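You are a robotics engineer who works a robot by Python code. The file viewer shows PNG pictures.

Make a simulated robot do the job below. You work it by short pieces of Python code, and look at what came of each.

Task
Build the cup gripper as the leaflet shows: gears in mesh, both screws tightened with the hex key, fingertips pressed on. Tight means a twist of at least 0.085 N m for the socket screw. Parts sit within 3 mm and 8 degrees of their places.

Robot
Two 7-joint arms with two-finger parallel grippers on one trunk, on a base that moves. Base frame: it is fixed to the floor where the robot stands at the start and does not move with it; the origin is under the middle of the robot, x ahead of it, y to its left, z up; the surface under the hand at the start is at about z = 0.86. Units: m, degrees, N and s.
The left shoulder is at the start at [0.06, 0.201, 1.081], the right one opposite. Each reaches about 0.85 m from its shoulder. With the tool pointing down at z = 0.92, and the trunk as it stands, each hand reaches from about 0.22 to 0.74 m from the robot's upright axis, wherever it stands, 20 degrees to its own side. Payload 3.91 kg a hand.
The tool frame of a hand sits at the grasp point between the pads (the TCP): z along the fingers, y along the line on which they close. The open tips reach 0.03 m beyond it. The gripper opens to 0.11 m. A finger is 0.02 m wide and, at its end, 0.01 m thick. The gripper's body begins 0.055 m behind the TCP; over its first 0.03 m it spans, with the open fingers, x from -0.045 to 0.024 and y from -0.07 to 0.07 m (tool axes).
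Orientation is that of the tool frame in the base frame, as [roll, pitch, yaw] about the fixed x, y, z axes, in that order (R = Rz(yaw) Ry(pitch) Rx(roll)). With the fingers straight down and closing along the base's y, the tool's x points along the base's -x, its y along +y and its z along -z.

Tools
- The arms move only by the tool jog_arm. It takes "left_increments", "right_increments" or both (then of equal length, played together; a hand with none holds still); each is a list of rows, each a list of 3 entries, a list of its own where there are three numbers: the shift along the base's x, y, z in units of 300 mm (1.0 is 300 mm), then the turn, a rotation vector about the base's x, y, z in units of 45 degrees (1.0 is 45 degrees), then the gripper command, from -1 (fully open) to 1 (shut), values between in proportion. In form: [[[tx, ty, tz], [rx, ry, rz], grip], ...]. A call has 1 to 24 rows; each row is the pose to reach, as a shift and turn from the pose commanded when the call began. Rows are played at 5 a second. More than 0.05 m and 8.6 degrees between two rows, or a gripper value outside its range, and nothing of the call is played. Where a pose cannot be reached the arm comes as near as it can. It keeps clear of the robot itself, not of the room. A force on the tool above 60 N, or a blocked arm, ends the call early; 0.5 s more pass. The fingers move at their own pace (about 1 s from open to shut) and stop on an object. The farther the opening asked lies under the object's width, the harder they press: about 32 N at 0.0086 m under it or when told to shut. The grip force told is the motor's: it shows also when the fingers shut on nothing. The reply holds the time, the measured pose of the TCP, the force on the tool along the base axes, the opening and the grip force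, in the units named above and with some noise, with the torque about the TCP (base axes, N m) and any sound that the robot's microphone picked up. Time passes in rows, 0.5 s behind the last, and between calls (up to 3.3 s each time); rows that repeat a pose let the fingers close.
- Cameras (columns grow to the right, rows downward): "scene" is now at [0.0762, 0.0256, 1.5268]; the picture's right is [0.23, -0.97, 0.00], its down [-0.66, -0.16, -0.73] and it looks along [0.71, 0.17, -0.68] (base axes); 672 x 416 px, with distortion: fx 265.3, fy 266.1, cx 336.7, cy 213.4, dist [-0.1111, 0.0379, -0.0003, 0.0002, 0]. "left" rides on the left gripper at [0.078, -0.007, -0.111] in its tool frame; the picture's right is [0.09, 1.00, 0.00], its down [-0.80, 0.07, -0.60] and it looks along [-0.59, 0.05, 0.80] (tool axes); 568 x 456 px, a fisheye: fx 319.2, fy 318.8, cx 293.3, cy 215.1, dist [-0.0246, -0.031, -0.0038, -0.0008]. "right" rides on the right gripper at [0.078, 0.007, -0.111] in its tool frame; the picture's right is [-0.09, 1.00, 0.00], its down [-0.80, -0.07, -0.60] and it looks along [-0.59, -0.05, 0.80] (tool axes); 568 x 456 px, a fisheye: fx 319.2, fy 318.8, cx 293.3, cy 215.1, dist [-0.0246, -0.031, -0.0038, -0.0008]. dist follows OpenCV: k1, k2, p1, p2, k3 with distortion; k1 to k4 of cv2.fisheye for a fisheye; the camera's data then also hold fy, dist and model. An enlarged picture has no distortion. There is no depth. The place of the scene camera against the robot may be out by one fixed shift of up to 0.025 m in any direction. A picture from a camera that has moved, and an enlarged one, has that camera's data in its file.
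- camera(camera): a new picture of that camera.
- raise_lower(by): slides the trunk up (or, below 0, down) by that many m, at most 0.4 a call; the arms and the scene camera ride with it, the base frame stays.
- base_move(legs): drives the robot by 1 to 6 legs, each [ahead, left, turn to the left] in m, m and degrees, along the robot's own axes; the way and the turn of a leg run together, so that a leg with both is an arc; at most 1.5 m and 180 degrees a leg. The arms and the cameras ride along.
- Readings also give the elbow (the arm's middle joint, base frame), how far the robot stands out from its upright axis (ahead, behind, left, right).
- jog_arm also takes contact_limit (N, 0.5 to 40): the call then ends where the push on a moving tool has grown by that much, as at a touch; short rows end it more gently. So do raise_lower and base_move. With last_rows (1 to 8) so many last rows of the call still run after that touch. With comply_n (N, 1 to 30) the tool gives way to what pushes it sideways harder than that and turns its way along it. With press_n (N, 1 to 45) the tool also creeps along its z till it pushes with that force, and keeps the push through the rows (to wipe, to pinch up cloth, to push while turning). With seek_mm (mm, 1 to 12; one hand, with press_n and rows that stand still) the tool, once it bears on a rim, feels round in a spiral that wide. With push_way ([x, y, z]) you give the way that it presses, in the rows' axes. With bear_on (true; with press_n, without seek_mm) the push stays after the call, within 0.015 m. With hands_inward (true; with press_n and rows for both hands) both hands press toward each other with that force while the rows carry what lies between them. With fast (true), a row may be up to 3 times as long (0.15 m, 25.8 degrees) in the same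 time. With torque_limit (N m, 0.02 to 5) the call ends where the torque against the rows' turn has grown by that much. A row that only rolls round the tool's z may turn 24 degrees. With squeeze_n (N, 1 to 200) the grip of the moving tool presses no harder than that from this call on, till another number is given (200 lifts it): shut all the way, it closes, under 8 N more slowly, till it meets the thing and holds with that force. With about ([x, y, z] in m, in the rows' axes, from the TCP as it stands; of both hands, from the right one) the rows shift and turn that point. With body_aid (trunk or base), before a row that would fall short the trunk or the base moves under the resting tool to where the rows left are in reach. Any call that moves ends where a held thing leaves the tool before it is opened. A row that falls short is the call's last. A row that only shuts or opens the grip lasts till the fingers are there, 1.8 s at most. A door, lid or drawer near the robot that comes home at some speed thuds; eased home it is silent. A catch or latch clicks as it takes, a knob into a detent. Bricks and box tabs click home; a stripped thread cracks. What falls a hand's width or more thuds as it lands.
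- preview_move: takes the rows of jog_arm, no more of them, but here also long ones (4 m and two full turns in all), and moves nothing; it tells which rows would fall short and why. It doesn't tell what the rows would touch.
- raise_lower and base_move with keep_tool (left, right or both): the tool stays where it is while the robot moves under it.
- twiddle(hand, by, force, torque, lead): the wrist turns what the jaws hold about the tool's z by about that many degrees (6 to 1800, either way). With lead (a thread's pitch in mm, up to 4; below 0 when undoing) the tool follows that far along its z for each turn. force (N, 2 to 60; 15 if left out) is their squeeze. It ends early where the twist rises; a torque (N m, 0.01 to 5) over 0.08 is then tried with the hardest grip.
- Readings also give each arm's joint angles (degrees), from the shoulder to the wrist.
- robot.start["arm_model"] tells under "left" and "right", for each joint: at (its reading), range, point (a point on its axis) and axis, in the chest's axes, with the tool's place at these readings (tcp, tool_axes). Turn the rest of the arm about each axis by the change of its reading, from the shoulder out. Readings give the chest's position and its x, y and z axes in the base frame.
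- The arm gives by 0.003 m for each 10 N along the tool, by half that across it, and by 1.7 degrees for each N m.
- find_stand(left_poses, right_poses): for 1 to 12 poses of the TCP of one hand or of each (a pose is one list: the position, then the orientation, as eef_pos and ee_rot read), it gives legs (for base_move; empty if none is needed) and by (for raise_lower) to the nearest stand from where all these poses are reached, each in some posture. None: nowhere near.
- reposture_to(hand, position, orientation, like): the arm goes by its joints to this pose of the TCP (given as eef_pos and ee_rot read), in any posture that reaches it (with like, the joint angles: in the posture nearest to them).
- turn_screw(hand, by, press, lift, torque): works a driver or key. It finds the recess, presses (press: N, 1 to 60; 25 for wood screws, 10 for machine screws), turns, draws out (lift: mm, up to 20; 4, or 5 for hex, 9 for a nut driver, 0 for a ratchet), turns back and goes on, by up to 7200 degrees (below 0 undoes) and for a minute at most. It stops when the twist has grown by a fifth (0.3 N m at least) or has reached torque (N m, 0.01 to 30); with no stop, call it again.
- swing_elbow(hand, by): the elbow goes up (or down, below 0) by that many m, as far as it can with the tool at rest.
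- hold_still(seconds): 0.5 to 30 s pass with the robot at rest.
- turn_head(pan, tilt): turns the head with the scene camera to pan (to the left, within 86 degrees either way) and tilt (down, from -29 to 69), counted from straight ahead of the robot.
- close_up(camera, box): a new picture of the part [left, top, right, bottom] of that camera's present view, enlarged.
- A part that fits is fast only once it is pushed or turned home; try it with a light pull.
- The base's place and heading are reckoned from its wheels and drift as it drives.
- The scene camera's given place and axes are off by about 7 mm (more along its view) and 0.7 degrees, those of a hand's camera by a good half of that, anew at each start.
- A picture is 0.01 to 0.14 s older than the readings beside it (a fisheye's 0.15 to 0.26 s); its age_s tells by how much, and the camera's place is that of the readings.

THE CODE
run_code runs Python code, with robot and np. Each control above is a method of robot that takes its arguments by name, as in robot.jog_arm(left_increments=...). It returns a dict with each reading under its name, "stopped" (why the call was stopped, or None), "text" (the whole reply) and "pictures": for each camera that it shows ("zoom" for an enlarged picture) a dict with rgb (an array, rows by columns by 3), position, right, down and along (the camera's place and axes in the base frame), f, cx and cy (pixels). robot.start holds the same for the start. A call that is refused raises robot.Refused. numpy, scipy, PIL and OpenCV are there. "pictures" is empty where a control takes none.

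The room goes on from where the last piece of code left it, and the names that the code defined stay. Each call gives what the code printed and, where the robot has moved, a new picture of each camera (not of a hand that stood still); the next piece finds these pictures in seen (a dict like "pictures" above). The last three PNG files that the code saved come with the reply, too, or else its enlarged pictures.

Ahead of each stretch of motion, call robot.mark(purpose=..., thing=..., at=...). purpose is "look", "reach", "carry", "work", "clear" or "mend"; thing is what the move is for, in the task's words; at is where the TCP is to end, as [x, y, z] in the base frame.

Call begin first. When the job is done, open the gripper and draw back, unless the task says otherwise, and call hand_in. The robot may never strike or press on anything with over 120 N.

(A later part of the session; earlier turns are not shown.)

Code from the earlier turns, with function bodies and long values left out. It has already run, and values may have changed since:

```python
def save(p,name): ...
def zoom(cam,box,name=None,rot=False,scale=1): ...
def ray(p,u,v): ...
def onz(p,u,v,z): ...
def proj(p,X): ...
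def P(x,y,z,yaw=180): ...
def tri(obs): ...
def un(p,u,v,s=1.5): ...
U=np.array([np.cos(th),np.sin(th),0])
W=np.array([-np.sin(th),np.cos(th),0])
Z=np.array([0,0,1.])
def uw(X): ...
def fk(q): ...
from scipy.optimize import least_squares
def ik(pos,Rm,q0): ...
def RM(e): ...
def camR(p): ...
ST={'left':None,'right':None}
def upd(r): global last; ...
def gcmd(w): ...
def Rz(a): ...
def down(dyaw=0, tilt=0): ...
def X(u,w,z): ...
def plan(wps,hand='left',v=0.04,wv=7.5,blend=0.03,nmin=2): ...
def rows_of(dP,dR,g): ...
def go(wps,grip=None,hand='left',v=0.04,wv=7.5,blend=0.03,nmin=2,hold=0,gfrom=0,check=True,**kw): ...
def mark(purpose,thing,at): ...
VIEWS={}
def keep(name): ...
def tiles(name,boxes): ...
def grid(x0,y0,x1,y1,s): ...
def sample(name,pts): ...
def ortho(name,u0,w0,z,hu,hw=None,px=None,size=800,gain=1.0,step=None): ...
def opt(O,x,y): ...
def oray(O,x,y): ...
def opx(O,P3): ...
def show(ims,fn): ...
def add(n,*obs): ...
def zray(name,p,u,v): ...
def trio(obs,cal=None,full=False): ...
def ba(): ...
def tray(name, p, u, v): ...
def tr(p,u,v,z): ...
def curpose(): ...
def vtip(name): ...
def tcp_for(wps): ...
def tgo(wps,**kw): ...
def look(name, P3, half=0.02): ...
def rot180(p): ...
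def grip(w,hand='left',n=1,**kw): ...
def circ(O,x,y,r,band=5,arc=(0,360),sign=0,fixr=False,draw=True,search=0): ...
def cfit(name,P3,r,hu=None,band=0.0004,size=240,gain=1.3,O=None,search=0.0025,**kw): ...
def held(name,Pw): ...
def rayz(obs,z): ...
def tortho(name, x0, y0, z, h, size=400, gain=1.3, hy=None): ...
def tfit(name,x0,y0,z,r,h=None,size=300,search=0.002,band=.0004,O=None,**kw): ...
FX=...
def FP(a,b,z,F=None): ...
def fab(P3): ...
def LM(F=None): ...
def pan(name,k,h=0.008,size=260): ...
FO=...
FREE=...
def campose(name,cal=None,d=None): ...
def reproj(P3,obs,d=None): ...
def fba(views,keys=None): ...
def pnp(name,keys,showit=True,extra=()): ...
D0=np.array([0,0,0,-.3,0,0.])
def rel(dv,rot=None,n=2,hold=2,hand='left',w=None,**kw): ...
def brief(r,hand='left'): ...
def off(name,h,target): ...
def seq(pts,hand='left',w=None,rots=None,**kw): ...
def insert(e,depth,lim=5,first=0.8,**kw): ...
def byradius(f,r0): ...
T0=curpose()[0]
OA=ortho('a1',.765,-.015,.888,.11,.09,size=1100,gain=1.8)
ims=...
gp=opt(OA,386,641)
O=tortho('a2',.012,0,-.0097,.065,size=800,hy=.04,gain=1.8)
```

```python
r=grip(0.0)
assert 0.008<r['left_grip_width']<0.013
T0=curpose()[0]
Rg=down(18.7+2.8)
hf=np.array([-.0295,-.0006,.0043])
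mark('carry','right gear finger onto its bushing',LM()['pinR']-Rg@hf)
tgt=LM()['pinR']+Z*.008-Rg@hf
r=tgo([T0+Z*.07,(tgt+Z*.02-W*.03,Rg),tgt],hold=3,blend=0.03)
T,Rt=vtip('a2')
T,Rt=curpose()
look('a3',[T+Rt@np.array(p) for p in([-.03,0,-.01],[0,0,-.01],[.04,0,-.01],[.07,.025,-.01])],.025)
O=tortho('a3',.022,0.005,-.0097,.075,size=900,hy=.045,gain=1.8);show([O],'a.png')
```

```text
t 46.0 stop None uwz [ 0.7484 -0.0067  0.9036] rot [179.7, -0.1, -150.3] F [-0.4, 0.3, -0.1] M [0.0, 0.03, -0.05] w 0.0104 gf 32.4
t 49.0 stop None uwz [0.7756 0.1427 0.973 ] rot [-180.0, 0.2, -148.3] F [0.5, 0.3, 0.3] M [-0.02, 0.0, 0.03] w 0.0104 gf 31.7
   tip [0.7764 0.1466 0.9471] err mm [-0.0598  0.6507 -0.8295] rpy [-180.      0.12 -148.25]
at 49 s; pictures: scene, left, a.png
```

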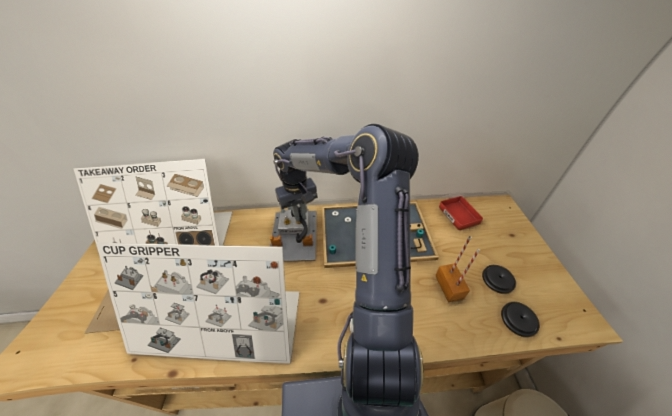

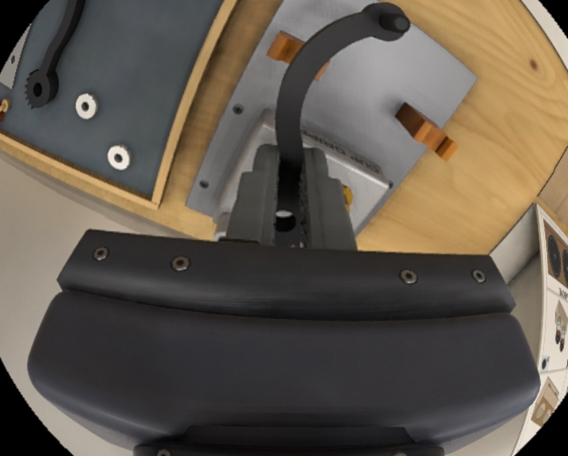

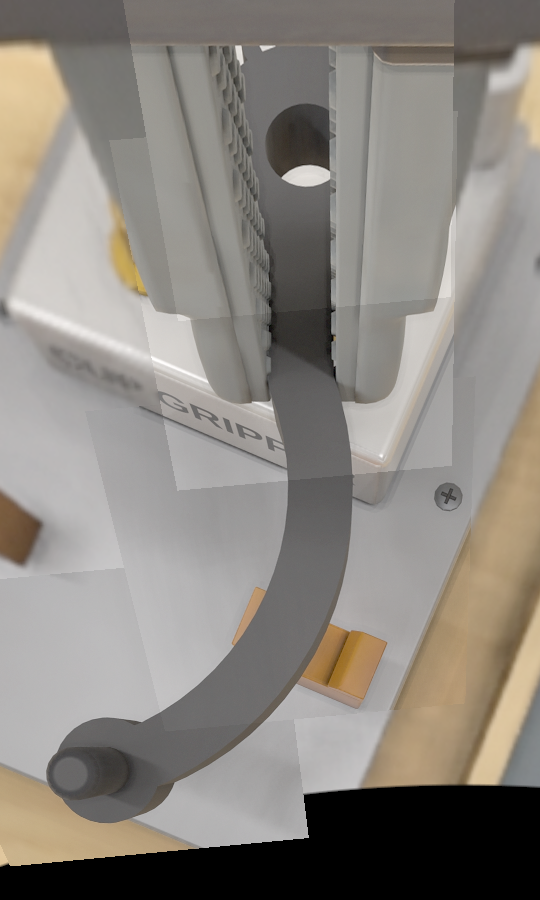

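```python
ims=pnp('a3',['sFR','sBR'])
fb=tfit('a3',-.029,-.001,-.0097,.0069,size=300,arc=(60,290),sign=0,search=.002)
ft=tfit('a3',.0754,.032,-.0097,.0087,size=300,arc=(190,460),search=.002)
print(fb['P']*1000,fb['r'],ft['P']*1000,ft['r'],np.linalg.norm(fb['P']-ft['P']))
fa=cfit('a1',opt(OA,348,1046),.0087,gain=2,arc=(70,240));fh=cfit('a1',opt(OA,337.5,494),.0069,gain=2);print(fa['r'],np.linalg.norm(fa['P']-fh['P']),uw(fa['P']-fh['P']))
show(ims+[fb['O'],ft['O'],fa['O']],'a.png')
```

```text
a3 d [-0.65 -0.42  1.78 -0.34 -0.08 -0.05] res {'sFR': 0.04, 'sBR': 0.04}
[-28.8154  -1.0878  -9.7   ] 0.006911710359202924 [75.4018 32.1819 -9.7   ] 0.008823376405515566 0.10939874601187813
0.008924386692568868 0.11015378939423845 [-0.1101 -0.0028  0.    ]
at 49 s; pictures: a.png
```

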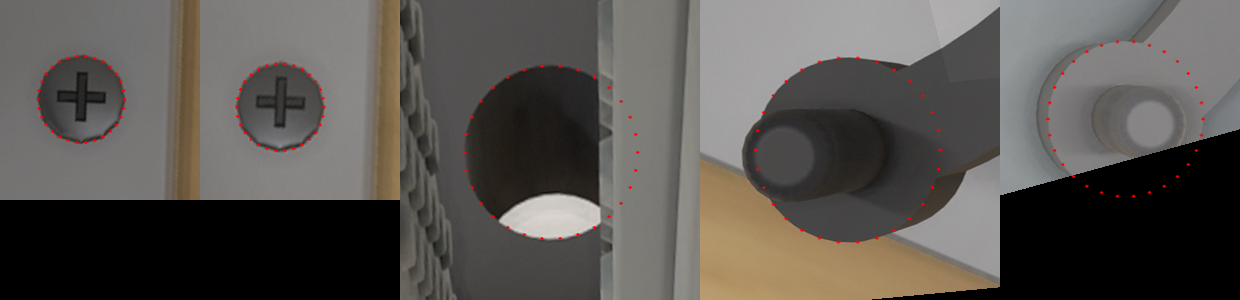

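```python
hf=np.array([-.0291,-.00108,.0045]);df=ft['P']-fb['P']
def spread(name,df):
    T,Rt=vtip(name);d=Rz(-FX['psi'])@(Rt@df);return np.degrees(np.arctan2(-(d@W),-(d@U)))   # >0: towards the right
e=off('a3',hf,LM()['pinR']);al=spread('a3',df);print('spread',al)
def relabout(name,h,dv,dyaw,n=2,hold=2,**kw):
    # shift the held point h (tip frame) by dv (mm, uwz) and turn about the vertical through it
    T,Rt=vtip(name);arm=(T+Rt@h)-(T-Rt@np.array([0,0,.03]))
    ex=-(Rz(dyaw)@arm-arm)*1000
    return rel(np.array(dv)+uw(ex),rot=[0,0,dyaw],n=n,hold=hold,**kw)
r=relabout('a3',hf,[-e[0],-e[1],-(e[2]+6)],5.8-al,n=4,contact_limit=4)
ims=pnp('a4',['sFR','sBR']);e=off('a4',hf,LM()['pinR']);al=spread('a4',df);print('spread',al)
T,Rt=vtip('a4');look('a4',[T+Rt@np.array(p) for p in([-.03,0,-.01],[.05,0,.01])],.022)
O=tortho('a4',.022,0.005,-.0097,.075,size=800,hy=.045,gain=1.8);show([O]+ims,'a.png')
```

```text
offset [-0.81 -1.4   8.59] rpy [-179.67    0.01 -148.3 ]
spread 5.237320102034473
t 50.4 stop None uwz [0.7747 0.1442 0.9606] rot [179.9, 0.2, -147.7] F [-0.1, -0.3, -0.8] M [-0.05, -0.03, -0.01] w 0.0104 gf 31.4
a4 d [-0.73 -0.24  0.99 -0.31 -0.05 -0.11] res {'sFR': 0.04, 'sBR': 0.04}
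offset [-1.62 -0.42 -6.29] rpy [-179.76   -0.04 -147.78]
spread 5.7549663440154735
at 50 s; pictures: scene, left, a.png
```

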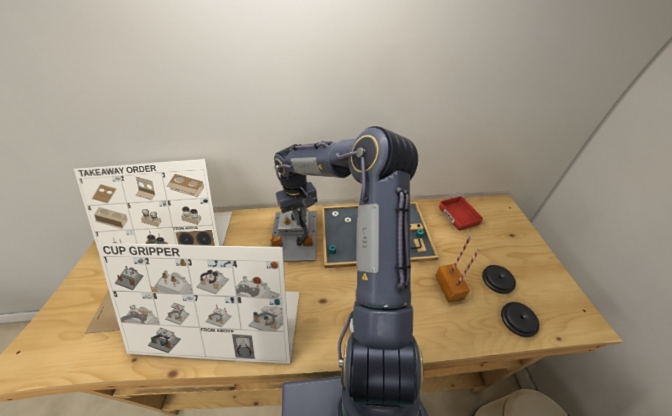

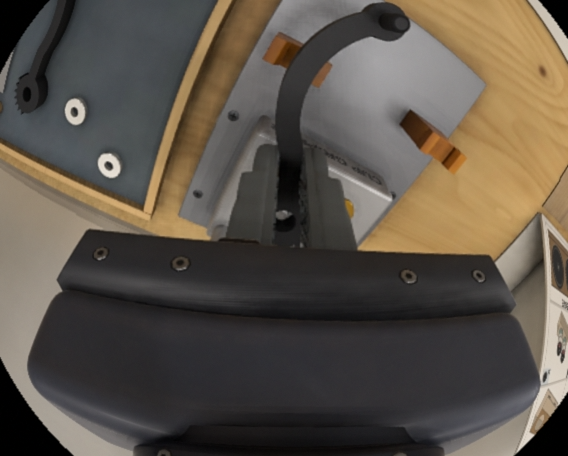

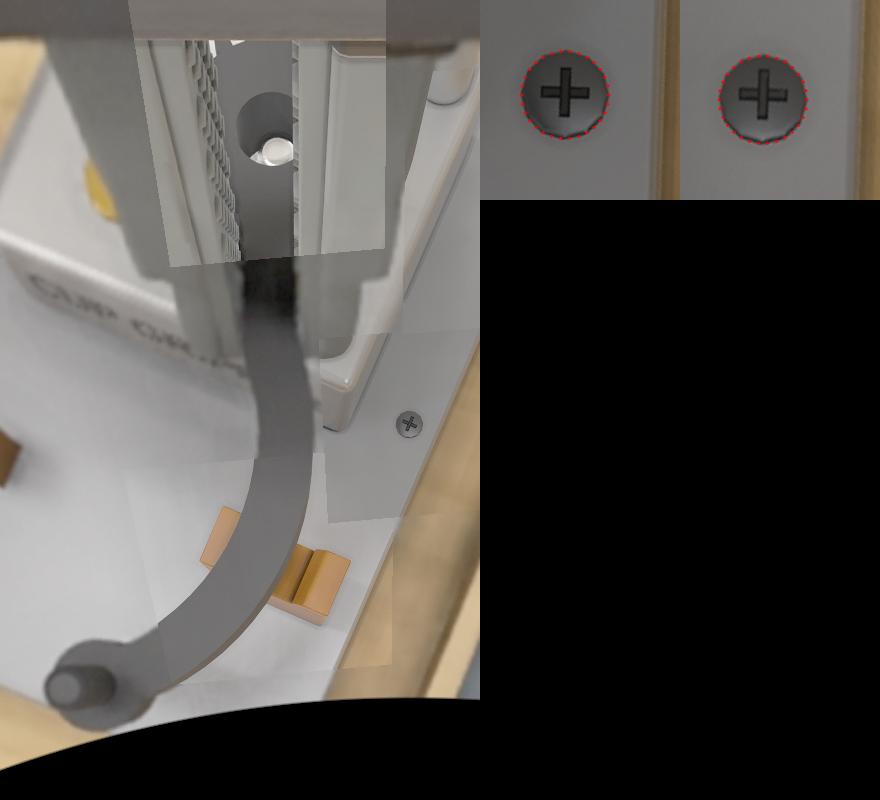

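```python
r=seq([[-e[0],-e[1],-z] for z in(1.5,3.5,5.5,7.5,10,14,18,21,23)],contact_limit=6)
ims=pnp('a5',['sFR','sBR']);e=off('a5',hf,LM()['pinR']);al=spread('a5',df);print('spread',al)
T,Rt=vtip('a5');look('a5',[T+Rt@np.array(p) for p in([-.03,0,-.01],[.05,0,.0],[.075,.03,-.01])],.025)
O=tortho('a5',.022,0.005,-.0097,.075,size=800,hy=.045,gain=1.8);show([O]+ims,'a.png')
```

```text
t 52.1 stop stopped in row 6 (left hand): the force on the tool changed by as much as was asked; the commanded pose now lies on the row's line, as far along as the tool got uwz [0.7763 0.1443 0.9566] rot [180.0, 0.3, -147.7] F [-0.3, 0.6, 0.3] M [-0.01, -0.04, -0.01] w 0.0104 gf 31.7
  >> stopped in row 6 (left hand): the force on the tool changed by as much as was asked; the commanded pose now lies on the row's line, as far along as the tool got
a5 d [ 0.69 -0.98  0.36 -0.4  -0.14 -0.09] res {'sFR': 0.0, 'sBR': 0.01}
offset [  0.96   0.25 -10.87] rpy [-179.71    0.2  -147.8 ]
spread 5.732224515987133
at 52 s; pictures: scene, left, a.png
```

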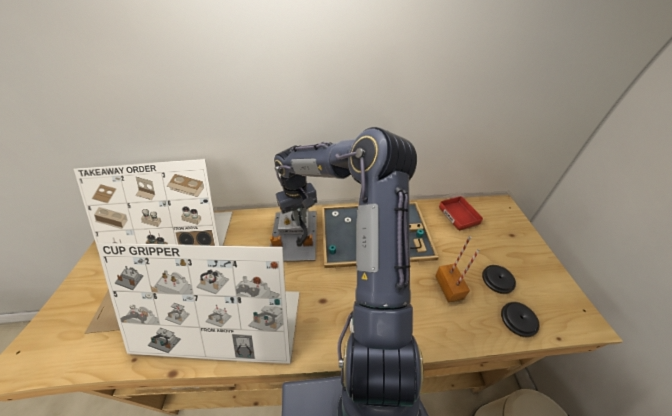

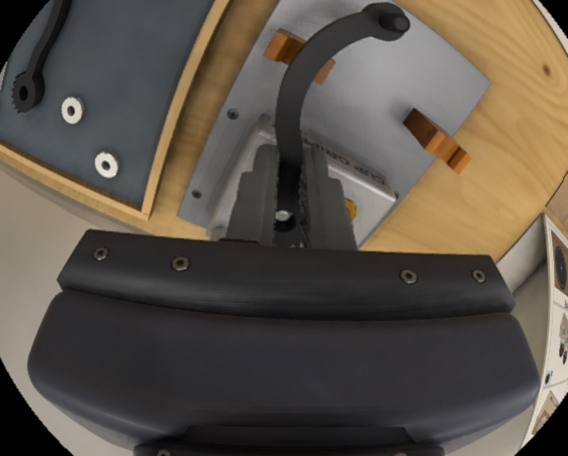

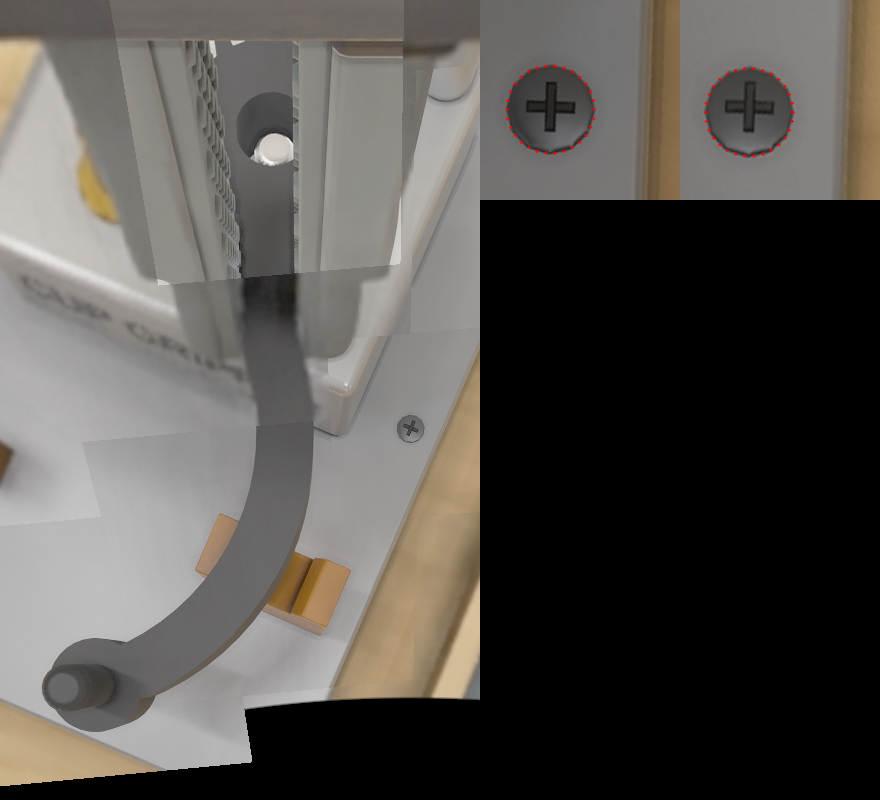

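```python
r=seq([[-.9,-.25,-z] for z in(0,0,1,2.5,4,7,11,14,17,19)],contact_limit=4)
ims=pnp('a6',['sFR','sBR']);e=off('a6',hf,LM()['pinR']);al=spread('a6',df);print('spread',al)
T,Rt=vtip('a6');look('a6',[T+Rt@np.array(p) for p in([-.03,0,-.01],[.05,0,.0],[.075,.03,-.01])],.025)
O=tortho('a6',.022,0.005,-.0097,.075,size=800,hy=.045,gain=1.8);show([O]+ims,'a.png')
```

```text
t 53.6 stop stopped in row 5 (left hand): the force on the tool changed by as much as was asked; the commanded pose now lies on the row's line, as far along as the tool got uwz [0.7763 0.1443 0.9559] rot [179.9, 0.4, -147.5] F [0.7, 0.4, -0.6] M [0.01, -0.01, 0.04] w 0.0104 gf 32.0
  >> stopped in row 5 (left hand): the force on the tool changed by as much as was asked; the commanded pose now lies on the row's line, as far along as the tool got
a6 d [ 0.53 -0.43  0.55 -0.35 -0.16 -0.11] res {'sFR': 0.01, 'sBR': 0.02}
offset [ -0.75  -0.59 -11.5 ] rpy [-179.79    0.19 -147.78]
spread 5.760830792733798
at 54 s; pictures: scene, a.png
```

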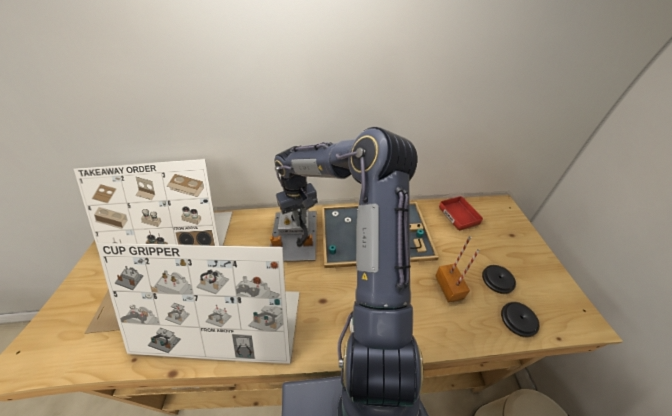

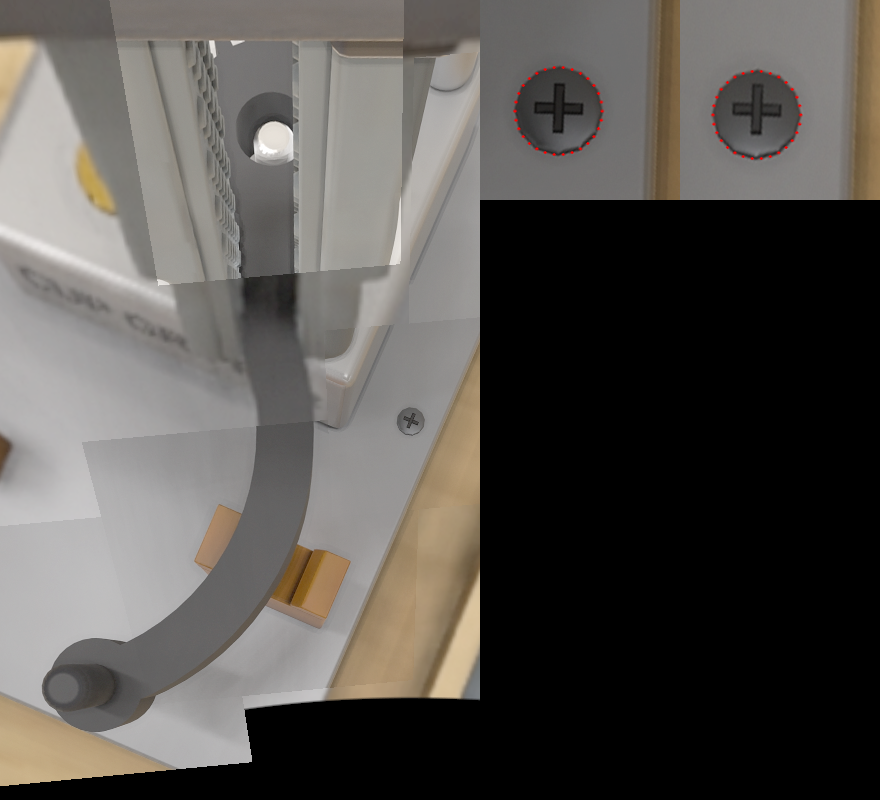

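```python
mark('work','right gear finger onto its bushing',ST['left'][0]-Z*.015)
r=seq([[0,0,0]]*2,press_n=5,seek_mm=2)
ims=pnp('a7',['sFR','sBR']);e=off('a7',hf,LM()['pinR']);al=spread('a7',df);print('spread',al)
T,Rt=vtip('a7');look('a7',[T+Rt@np.array(p) for p in([-.03,0,-.01],[.05,0,.0],[.075,.03,-.01])],.025)
O=tortho('a7',.022,0.005,-.0097,.075,size=800,hy=.045,gain=1.8);show([O]+ims,'a.png')
```

```text
t 57.3 stop stopped in row 2 (left hand): it sank and bears again, or is held from two sides; the commanded pose is now the measured one uwz [0.7771 0.144  0.9411] rot [-179.6, -0.5, -147.3] F [-0.1, -0.6, 0.8] M [0.01, -0.05, 0.1] w 0.0104 gf 32.2
  >> the left tool went since the first touch: [0.0005, -0.0003, -0.014]
  >> stopped in row 2 (left hand): it sank and bears again, or is held from two sides; the commanded pose is now the measured one
a7 d [-1.23 -0.07  0.96 -0.29 -0.04 -0.09] res {'sFR': 0.04, 'sBR': 0.04}
offset [ -0.91  -0.93 -26.21] rpy [-179.36   -0.82 -147.43]
spread 6.108896121230936
at 57 s; pictures: scene, left, a.png
```

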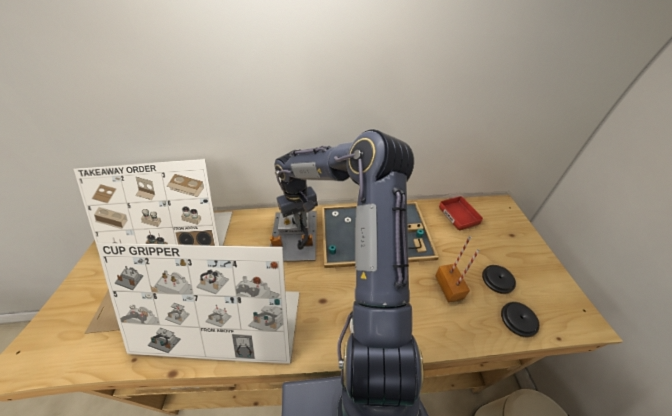

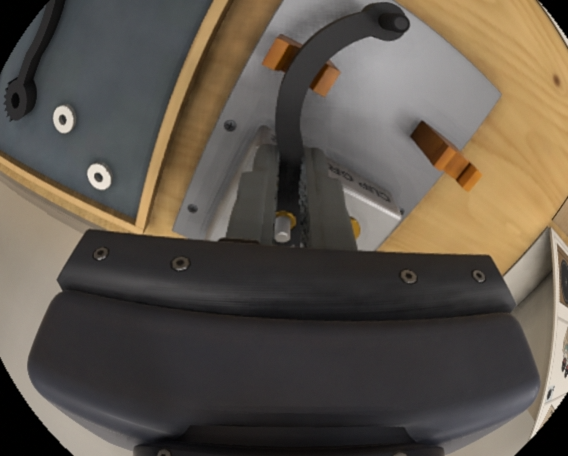

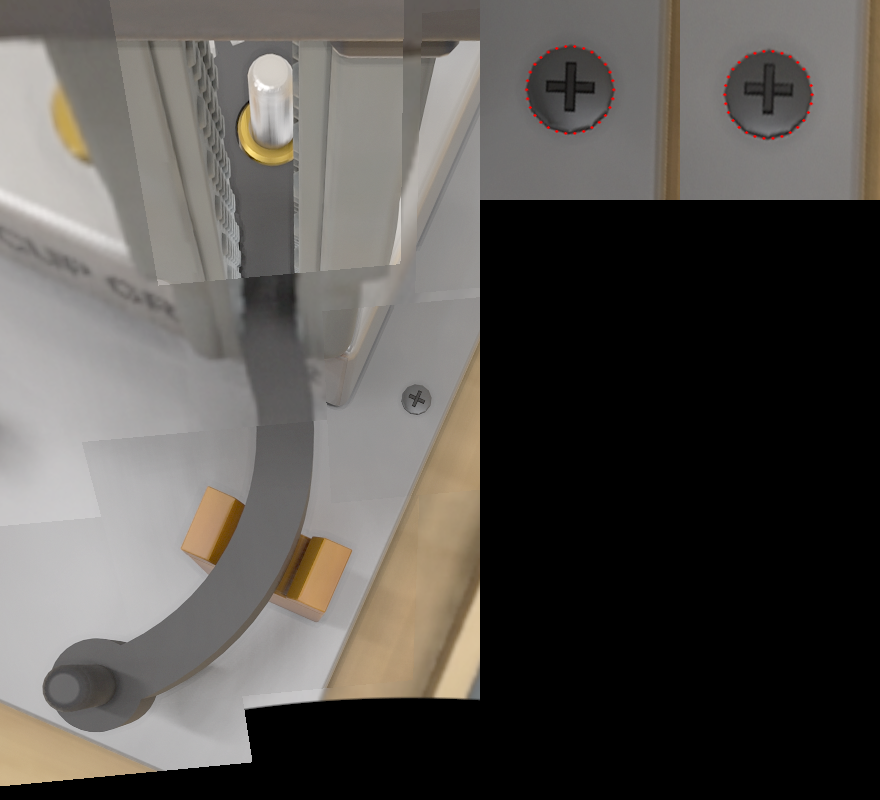

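```python
dfR=df.copy()
mark('clear','right gear finger',ST['left'][0]+Z*.05)
r=grip(0.021)
T0=curpose()[0]
gp=X(.7925,-.058,.8785)
mark('reach','left gear finger',gp)
r=tgo([T0+Z*.05,(X(.79,-.04,.945),down(-13.3)),gp+Z*.025],hold=2,blend=0.03)
T,Rt=curpose();look('b1',[T+Rt@np.array(p) for p in([-.03,0,.015],[0.01,0,.015],[.06,-.02,.015])],.025)
O=tortho('b1',.022,-0.005,T[2]-.888,.075,size=750,hy=.045,gain=1.8);
s1=zoom('scene',[262,195,332,265]);show([O,s1['rgb']],'a.png')
fb=tfit('b1',-.0295,0,T[2]-.888,.0069,search=.004);print(fb['P']*1000,fb['r'],T[2])
```

```text
t 58.4 stop None uwz [0.776  0.1445 0.9401] rot [-179.6, -0.6, -147.3] F [0.8, -0.2, 0.1] M [0.0, -0.05, -0.01] w 0.0211 gf 0.0
t 60.9 stop None uwz [ 0.791  -0.0587  0.9319] rot [179.8, 0.2, 177.5] F [-0.1, 0.3, -0.1] M [-0.01, 0.02, 0.02] w 0.0211 gf 0.0
   tip [ 0.7904 -0.056   0.9057] err mm [-2.1044  2.0359  2.2054] rpy [179.93   0.05 177.36]
[-30.8243  -2.8877  17.7054] 0.00684715211284994 0.9057053927929353
at 61 s; pictures: scene, left, a.png
```

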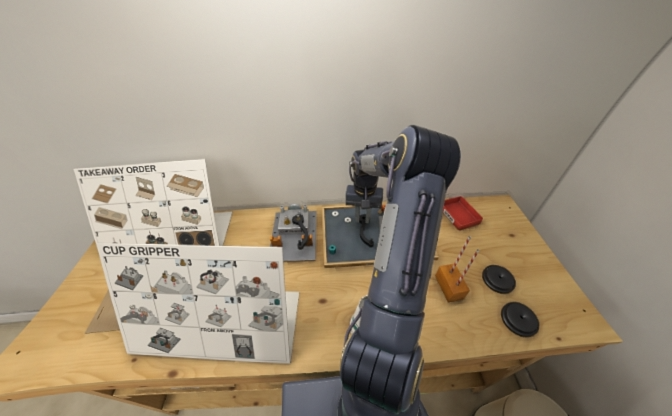

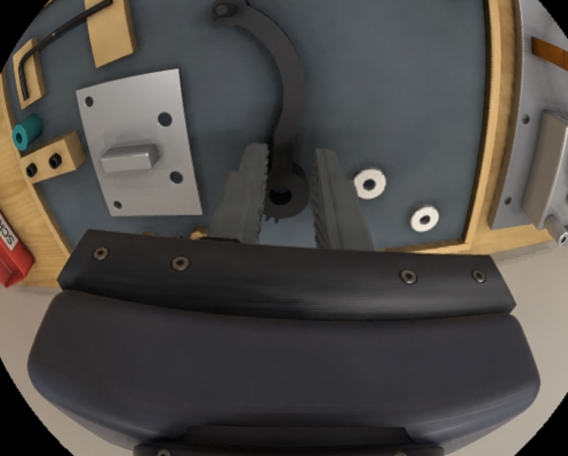

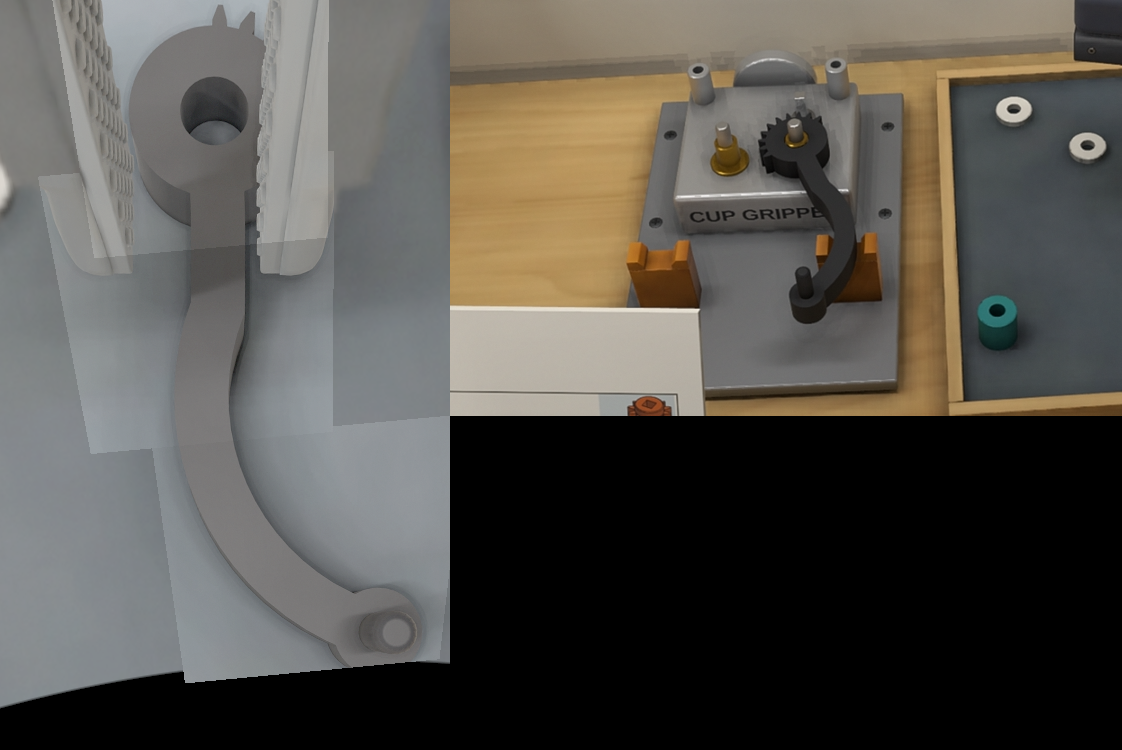

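```python
d=uw(Rt@np.array([-1.8,-3.6,0]))
r=seq([[d[0]*s,d[1]*s,-z] for s,z in((.6,4),(1,12),(1,21),(1,26),(1,27.5))])
r=grip(0.0)
assert 0.008<r['left_grip_width']<0.013
T0=curpose()[0]
Rg=down(-1.94-5.9-17.6)
hf=np.array([-.0293,.0005,.0045])
mark('carry','left gear finger onto its bushing',LM()['pinL']-Rg@hf)
tgt=LM()['pinL']+Z*.008-Rg@hf
r=tgo([T0+Z*.085,(tgt+Z*.025-W*.03,Rg),tgt],hold=3,blend=0.03)
T,Rt=curpose()
look('b2',[T+Rt@np.array(p) for p in([-.03,0,-.01],[0,0,-.01],[.04,0,-.01],[.07,-.03,-.01])]+[FP(-.11,-.0315,.922),FP(-.072,-.05,.915),FP(-.072,.05,.915),FP(0,-.02,.922)],.025)
O=tortho('b2',.022,-0.03,-.0097,.075,size=800,hy=.085,gain=1.8);show([O],'a.png')
```

```text
t 62.2 stop None uwz [ 0.7907 -0.0634  0.9037] rot [179.9, 0.2, 177.5] F [0.3, -0.4, 0.1] M [0.01, -0.01, -0.03] w 0.0211 gf 0.0
t 63.0 stop None uwz [ 0.7912 -0.0632  0.9037] rot [179.8, 0.1, 177.5] F [-0.4, -0.3, 0.1] M [-0.01, 0.02, -0.01] w 0.0103 gf 32.2
t 66.1 stop None uwz [0.7765 0.2054 0.9717] rot [-179.8, -0.1, 165.2] F [0.2, -0.5, -0.5] M [0.03, 0.01, 0.0] w 0.0102 gf 32.3
   tip [0.7776 0.2071 0.9463] err mm [-1.2719 -1.1457 -1.7748] rpy [-179.72    0.04  165.2 ]
at 66 s; pictures: scene, left, a.png
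```

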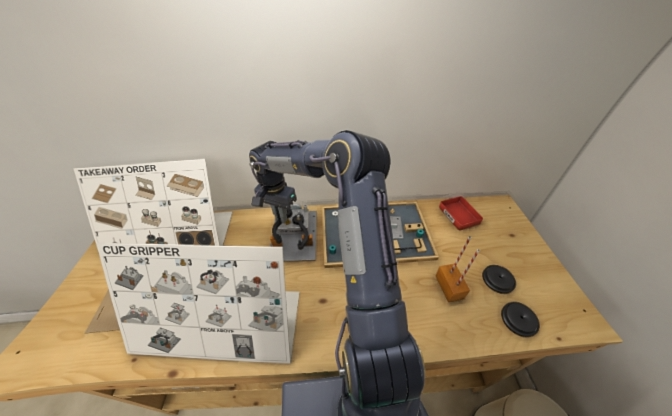

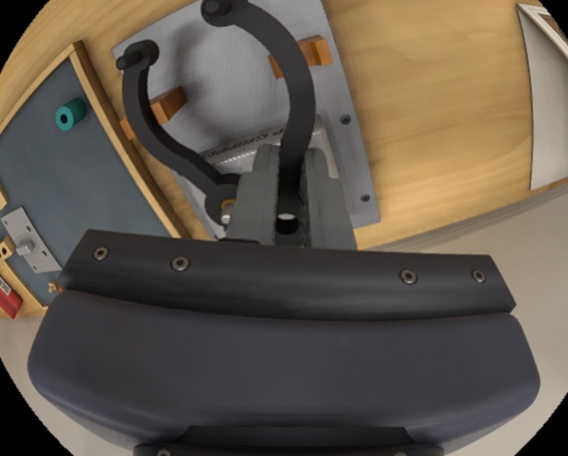

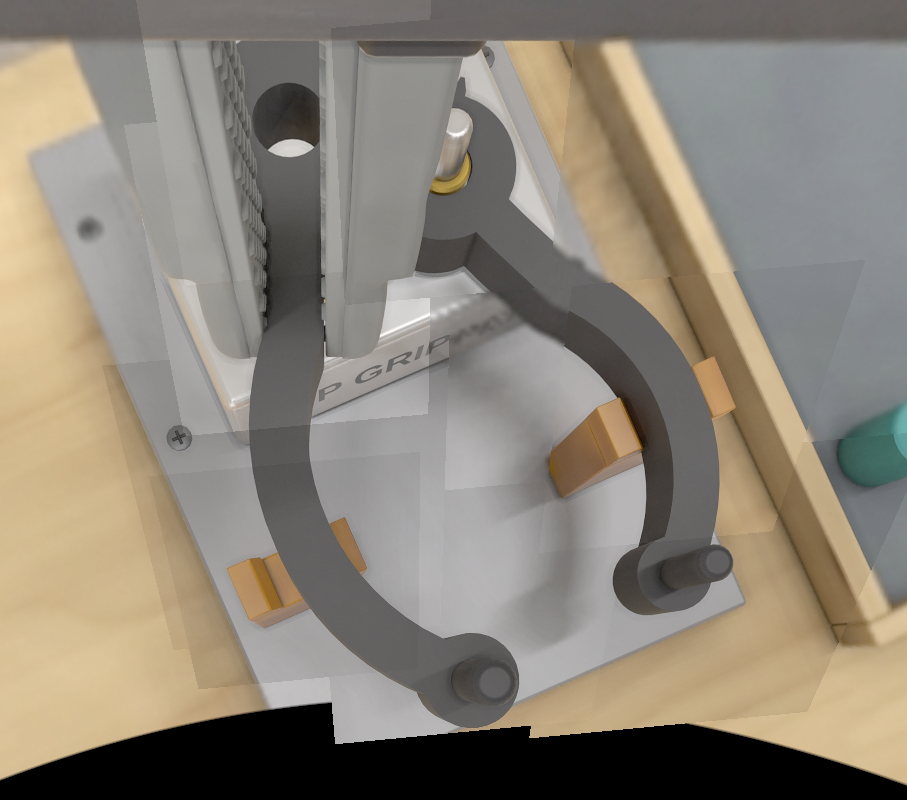

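```python
ims=pnp('b2',['sFL','sBL'])
fb=tfit('b2',-.031,.001,-.0097,.0069,size=260,arc=(60,290),search=.002)
ft=tfit('b2',.0745,-.0335,-.0097,.0088,size=260,arc=(80,330),search=.002)
print(fb['P']*1000,fb['r'],ft['P']*1000,ft['r'],np.linalg.norm(fb['P']-ft['P']))
fr=cfit('b2',FP(-.1095,-.0315,.9232),.0088,gain=2,arc=(100,300),size=260,search=.002);q=fab(fr['P']);print(q,fr['r'],np.degrees(np.arctan2(-(q[1]+.02),-q[0])),np.hypot(q[0],q[1]+.02))
PB=[pan('b2','pinR'),pan('a6','pinR'),pan('a7','pinR'),pan('a5','pinR')]
look('b2',LM()['pinR'],.01);PB[0]=pan('b2','pinR')
show(ims+[fb['O'],ft['O'],fr['O']],'a.png');show(PB,'b.png')
```

```text
b2 d [-0.57  0.79 -0.22 -0.2   0.12 -0.04] res {'sFL': 0.02, 'sBL': 0.02}
[-30.516    0.7754  -9.7   ] 0.006954981759097606 [ 74.5993 -33.4326  -9.7   ] 0.008918732447969015 0.11054144253581703
[-0.1103 -0.0306  0.9232] 0.00886931700754175 5.4797267495382815 0.11080691604920796
at 66 s; pictures: a.png, b.png
```

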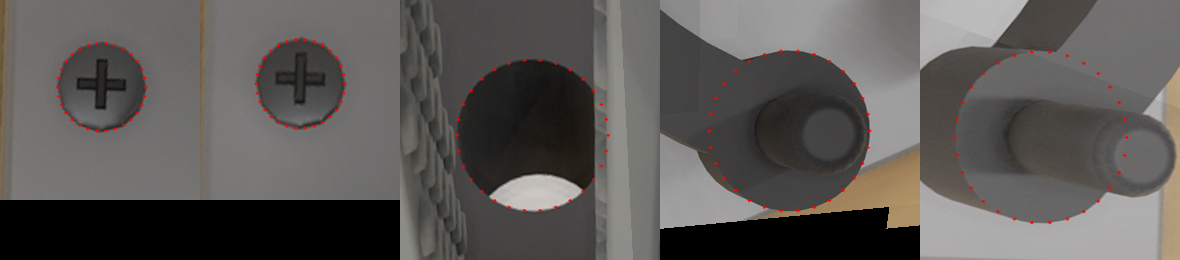

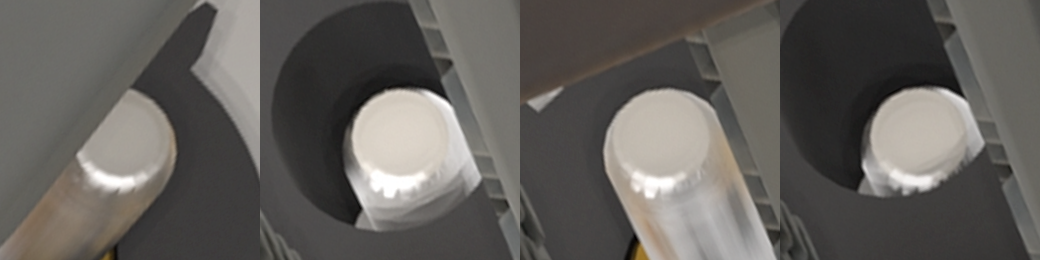

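```python
for O_,xy in zip(PB,[(122,133),(139,134),(139,132),(138,133)]): FO.append(('pinR',oray(O_,*xy),.1))
vs=['f1','f2']
for v in('f3','f4','f5','f6','f7','a5','a6','a7','b2'):
    for k,o in VIEWS[v]['obs']:
        if v in('f5','f6','f7') and k=='sFL': continue
        FO.append((k,o,.07))
    vs.append(v)
def fba(views,keys=None):
    keys=keys or list(FX);fk_=list(FREE);x0=np.r_[[FX[k]*(1 if k=='psi' else 1000) for k in keys],np.concatenate([VIEWS[v].get('d',D0) for v in views]),np.concatenate([trio(FREE[k])*1000 for k in fk_]),D0[3:5]]
    def unp(x):
        F=dict(FX);F.update({k:x[i]/(1 if k=='psi' else 1000) for i,k in enumerate(keys)});n=len(keys)
        return F,{v:x[n+6*i:n+6*i+6] for i,v in enumerate(views)},{k:x[n+6*len(views)+3*i:][:3]/1000 for i,k in enumerate(fk_)}
    def f(x):
        F,d,fr=unp(x);L=LM(F);out=[reproj(L[k],o,d[o[0]])/s for k,o,s in FO if o[0] in d]
        out+=[reproj(fr[k],o,d[o[0]])/.25 for k in fk_ for o in FREE[k] if o[0] in d]
        out+=[(d[v]-np.r_[0,0,0,x[-2:],0])/np.array([.8,.8,.8,.12,.12,.12]) for v in views]+[(x[:len(keys)]-x0[:len(keys)])/10,x[-2:]/.4]
        return np.concatenate(out)
    s=least_squares(f,x0,loss='soft_l1');F,d,fr=unp(s.x);sd=np.sqrt(np.diag(np.linalg.pinv(s.jac.T@s.jac)))
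    FX.update(F);D0[3:5]=s.x[-2:]
    for v in views: VIEWS[v]['d']=d[v]
    print({k:(round(float(FX[k])*(1 if k=='psi' else 1000),2),round(float(sd[i]),2)) for i,k in enumerate(keys)},'cost',s.cost,'D0',D0)
    print({k:(fab(p)*1000).round(1).tolist() for k,p in fr.items()})
fba(vs)
for v in('a5','a6','a7'): off(v,np.array([-.0291,-.00108,.0045]),LM()['pinR'])
q=fab(rayz(fr['obs'],FX['zpin']-.012));alR=np.degrees(np.arctan2(-(q[1]+.02),-q[0]));print(q,alR)
hf=byradius(fb,.00692)+np.array([0,0,.014]);print(hf*1000);df=ft['P']-fb['P']
e=off('b2',hf,LM()['pinL']);al=spread('b2',df);print(al)
```

```text
{'u': (804.72, 0.51), 'w': (175.63, 0.39), 'psi': (-1.88, 0.05), 'zpin': (934.81, 0.62), 'zh': (904.09, 0.93), 'zs': (871.94, 0.94), 'apost': (52.74, 0.17), 'zpost': (927.94, 0.62), 'af': (-15.27, 0.19), 'ab': (54.97, 0.35), 'bs': (66.26, 0.24), 'ash': (32.05, 0.27), 'bsh': (-19.97, 0.1), 'zsh': (924.47, 0.83)} cost 18.088318416027747 D0 [ 0.      0.      0.     -0.4144  0.0531  0.    ]
{'rL1': [-65.9, 65.8, 914.4], 'rL2': [-79.2, 65.6, 914.3], 'rR1': [-65.6, -66.1, 913.4], 'rR2': [-79.3, -66.3, 913.1], 'rLf': [-65.9, 57.4, 907.5]}
offset [  0.83   0.61 -10.39] rpy [-179.71    0.06 -147.75]
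offset [ -0.88  -0.21 -10.96] rpy [-179.78    0.02 -147.72]
offset [ -1.09  -0.55 -25.79] rpy [-179.28   -0.93 -147.37]
[-0.1106 -0.0309  0.9228] 5.6263403221199715
[-29.9992   0.7379   3.6474]
offset [-1.55 -0.99  7.32] rpy [-179.33   -0.04  165.2 ]
-5.596545217083528
at 66 s; pictures: none, as the robot has not moved
```

```python
r=seq([[1.0*s,.8*s,-z] for s,z in((.6,2),(1,5),(1,9),(1,13),(1,16),(1,18),(1,20),(1,23),(1,27),(1,31),(1,34),(1,36))],contact_limit=4)
ims=pnp('b3',['sFL','sBL']);e=off('b3',hf,LM()['pinL']);print(spread('b3',df))
T,Rt=vtip('b3');look('b3',[T+Rt@np.array(p) for p in([-.03,0,-.01],[.05,0,.0])],.025)
O=tortho('b3',.022,-0.01,-.0103,.075,size=800,hy=.045,gain=1.8);show([O]+ims,'a.png')
```

```text
t 68.6 stop stopped in row 10 (left hand): the force on the tool changed by as much as was asked; the commanded pose now lies on the row's line, as far along as the tool got uwz [0.7807 0.2057 0.9527] rot [-179.8, 0.0, 165.2] F [0.6, 0.1, -0.1] M [-0.01, 0.0, 0.0] w 0.0102 gf 32.6
  >> stopped in row 10 (left hand): the force on the tool changed by as much as was asked; the commanded pose now lies on the row's line, as far along as the tool got
b3 d [-0.52  0.5  -0.78 -0.37  0.27  0.04] res {'sFL': 0.01, 'sBL': 0.02}
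offset [  1.44  -0.6  -10.78] rpy [-179.27   -0.21  165.26]
-5.5371200201551485
at 69 s; pictures: scene, left, a.png
```

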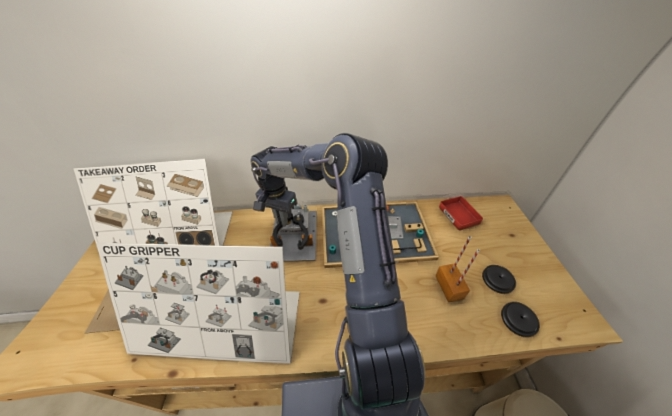

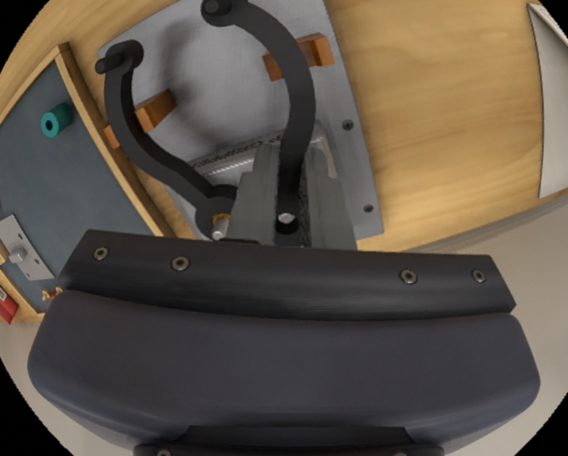

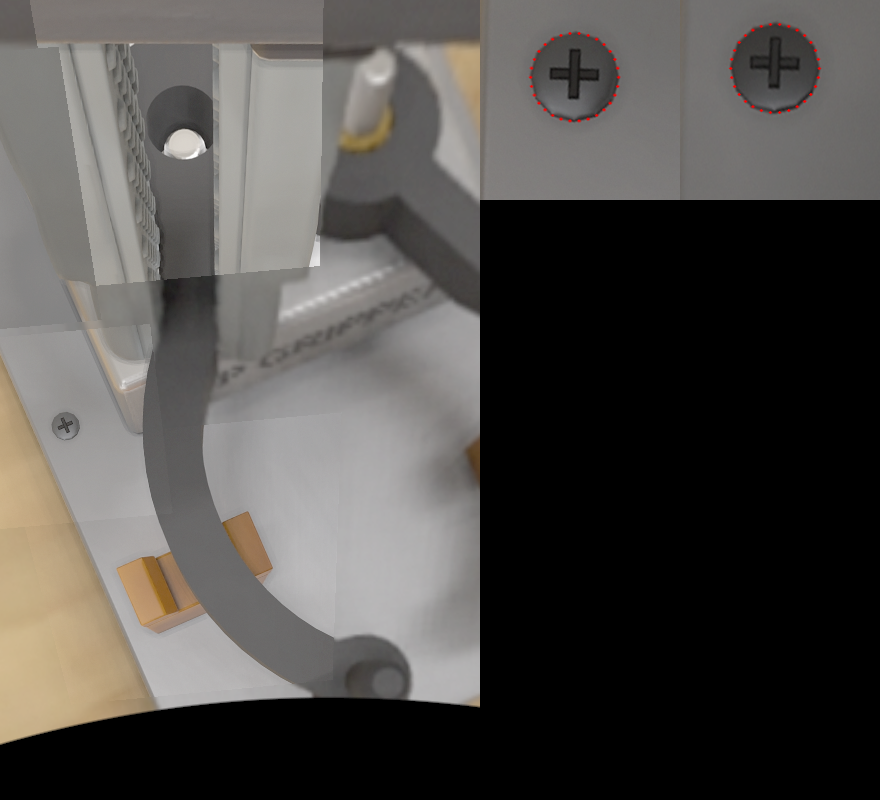

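```python
mark('work','left gear finger into mesh',ST['left'][0]-Z*.015)
r=rel([-1.2,.2,0],n=1,hold=0)
r=seq([[0,0,0]]*2,press_n=5,seek_mm=2.5)
ims=pnp('b4',['sFL','sBL']);e=off('b4',hf,LM()['pinL']);print(spread('b4',df))
T,Rt=vtip('b4');look('b4',[T+Rt@np.array(p) for p in([-.025,0,-.01],[.05,0,.0],[-.01,-.035,-.01])],.025)
O=tortho('b4',.022,-0.03,-.0103,.075,size=800,hy=.075,gain=1.8);show([O],'a.png')
```

```text
t 69.1 stop None uwz [0.7788 0.2049 0.955 ] rot [-179.8, 0.0, 165.2] F [0.4, -0.5, -1.0] M [0.05, -0.01, 0.0] w 0.0102 gf 31.9
t 74.2 stop stopped in row 2 (left hand): it sank and bears again, or is held from two sides; the commanded pose is now the measured one uwz [0.7777 0.2072 0.9396] rot [-179.8, 0.0, 164.8] F [0.1, -0.1, 0.2] M [-0.02, -0.02, 0.0] w 0.0102 gf 31.9
  >> the left tool went since the first touch: [-0.0014, 0.0007, -0.015]
  >> stopped in row 2 (left hand): it sank and bears again, or is held from two sides; the commanded pose is now the measured one
b4 d [-0.1   0.97 -0.67 -0.34  0.18  0.05] res {'sFL': 0.02, 'sBL': 0.02}
offset [ -1.34   0.55 -26.03] rpy [-179.48   -0.35  164.8 ]
-5.99807049250473
at 74 s; pictures: scene, left, a.png
```

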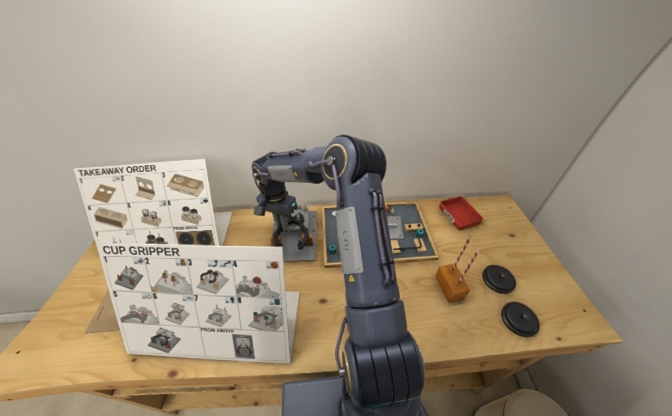

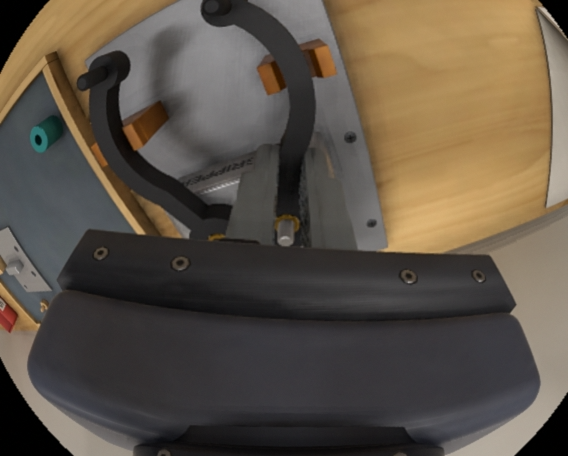

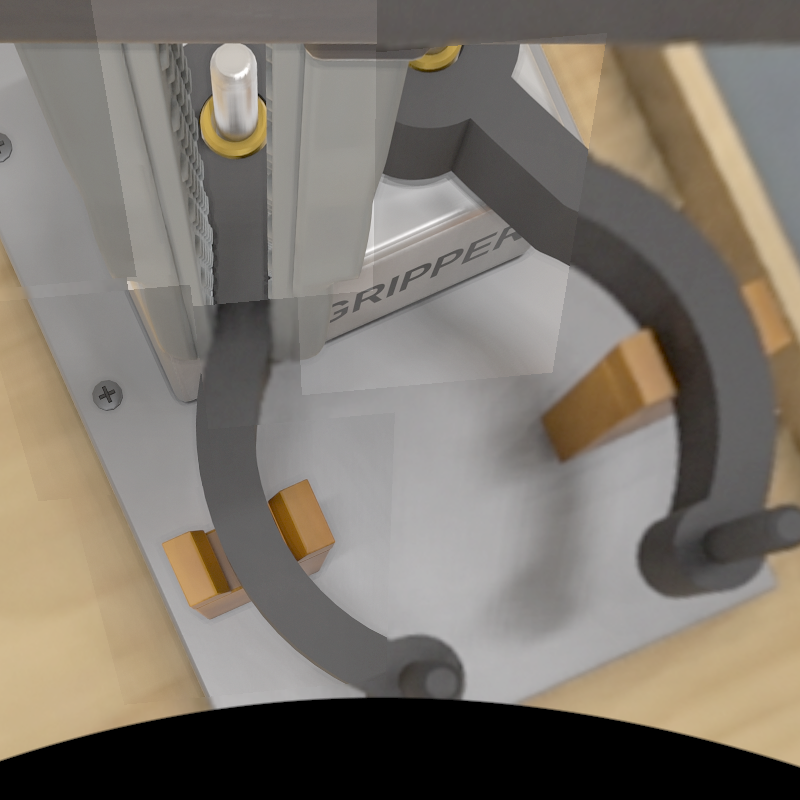

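```python
fs=[cfit(v,X(.8669,-.1506,.8944),.0085,size=400,hu=.017,search=.002) for v in('v1','v2','g2')]
print([(uw(f['P']),f['r']) for f in fs]);pc_=trio([f['obs'] for f in fs]);print(uw(pc_))
show([f['O'] for f in fs],'a.png')
O5=[ortho(v,.8669,-.1506,.8898,.017,size=500,gain=1.2) for v in('v1','v2','g2')];show(O5,'b.png')
hs=zoom('scene',[520,185,672,325],'c.png',scale=1.5)
```

```text
[(array([ 0.8667, -0.1501,  0.8944]), np.float64(0.008955344765763385)), (array([ 0.8664, -0.1512,  0.8944]), np.float64(0.008868363010270266)), (array([ 0.8656, -0.1518,  0.8944]), np.float64(0.008829876057288698))]
[ 0.8674 -0.1502  0.8923]
at 74 s; pictures: a.png, b.png, c.png
```

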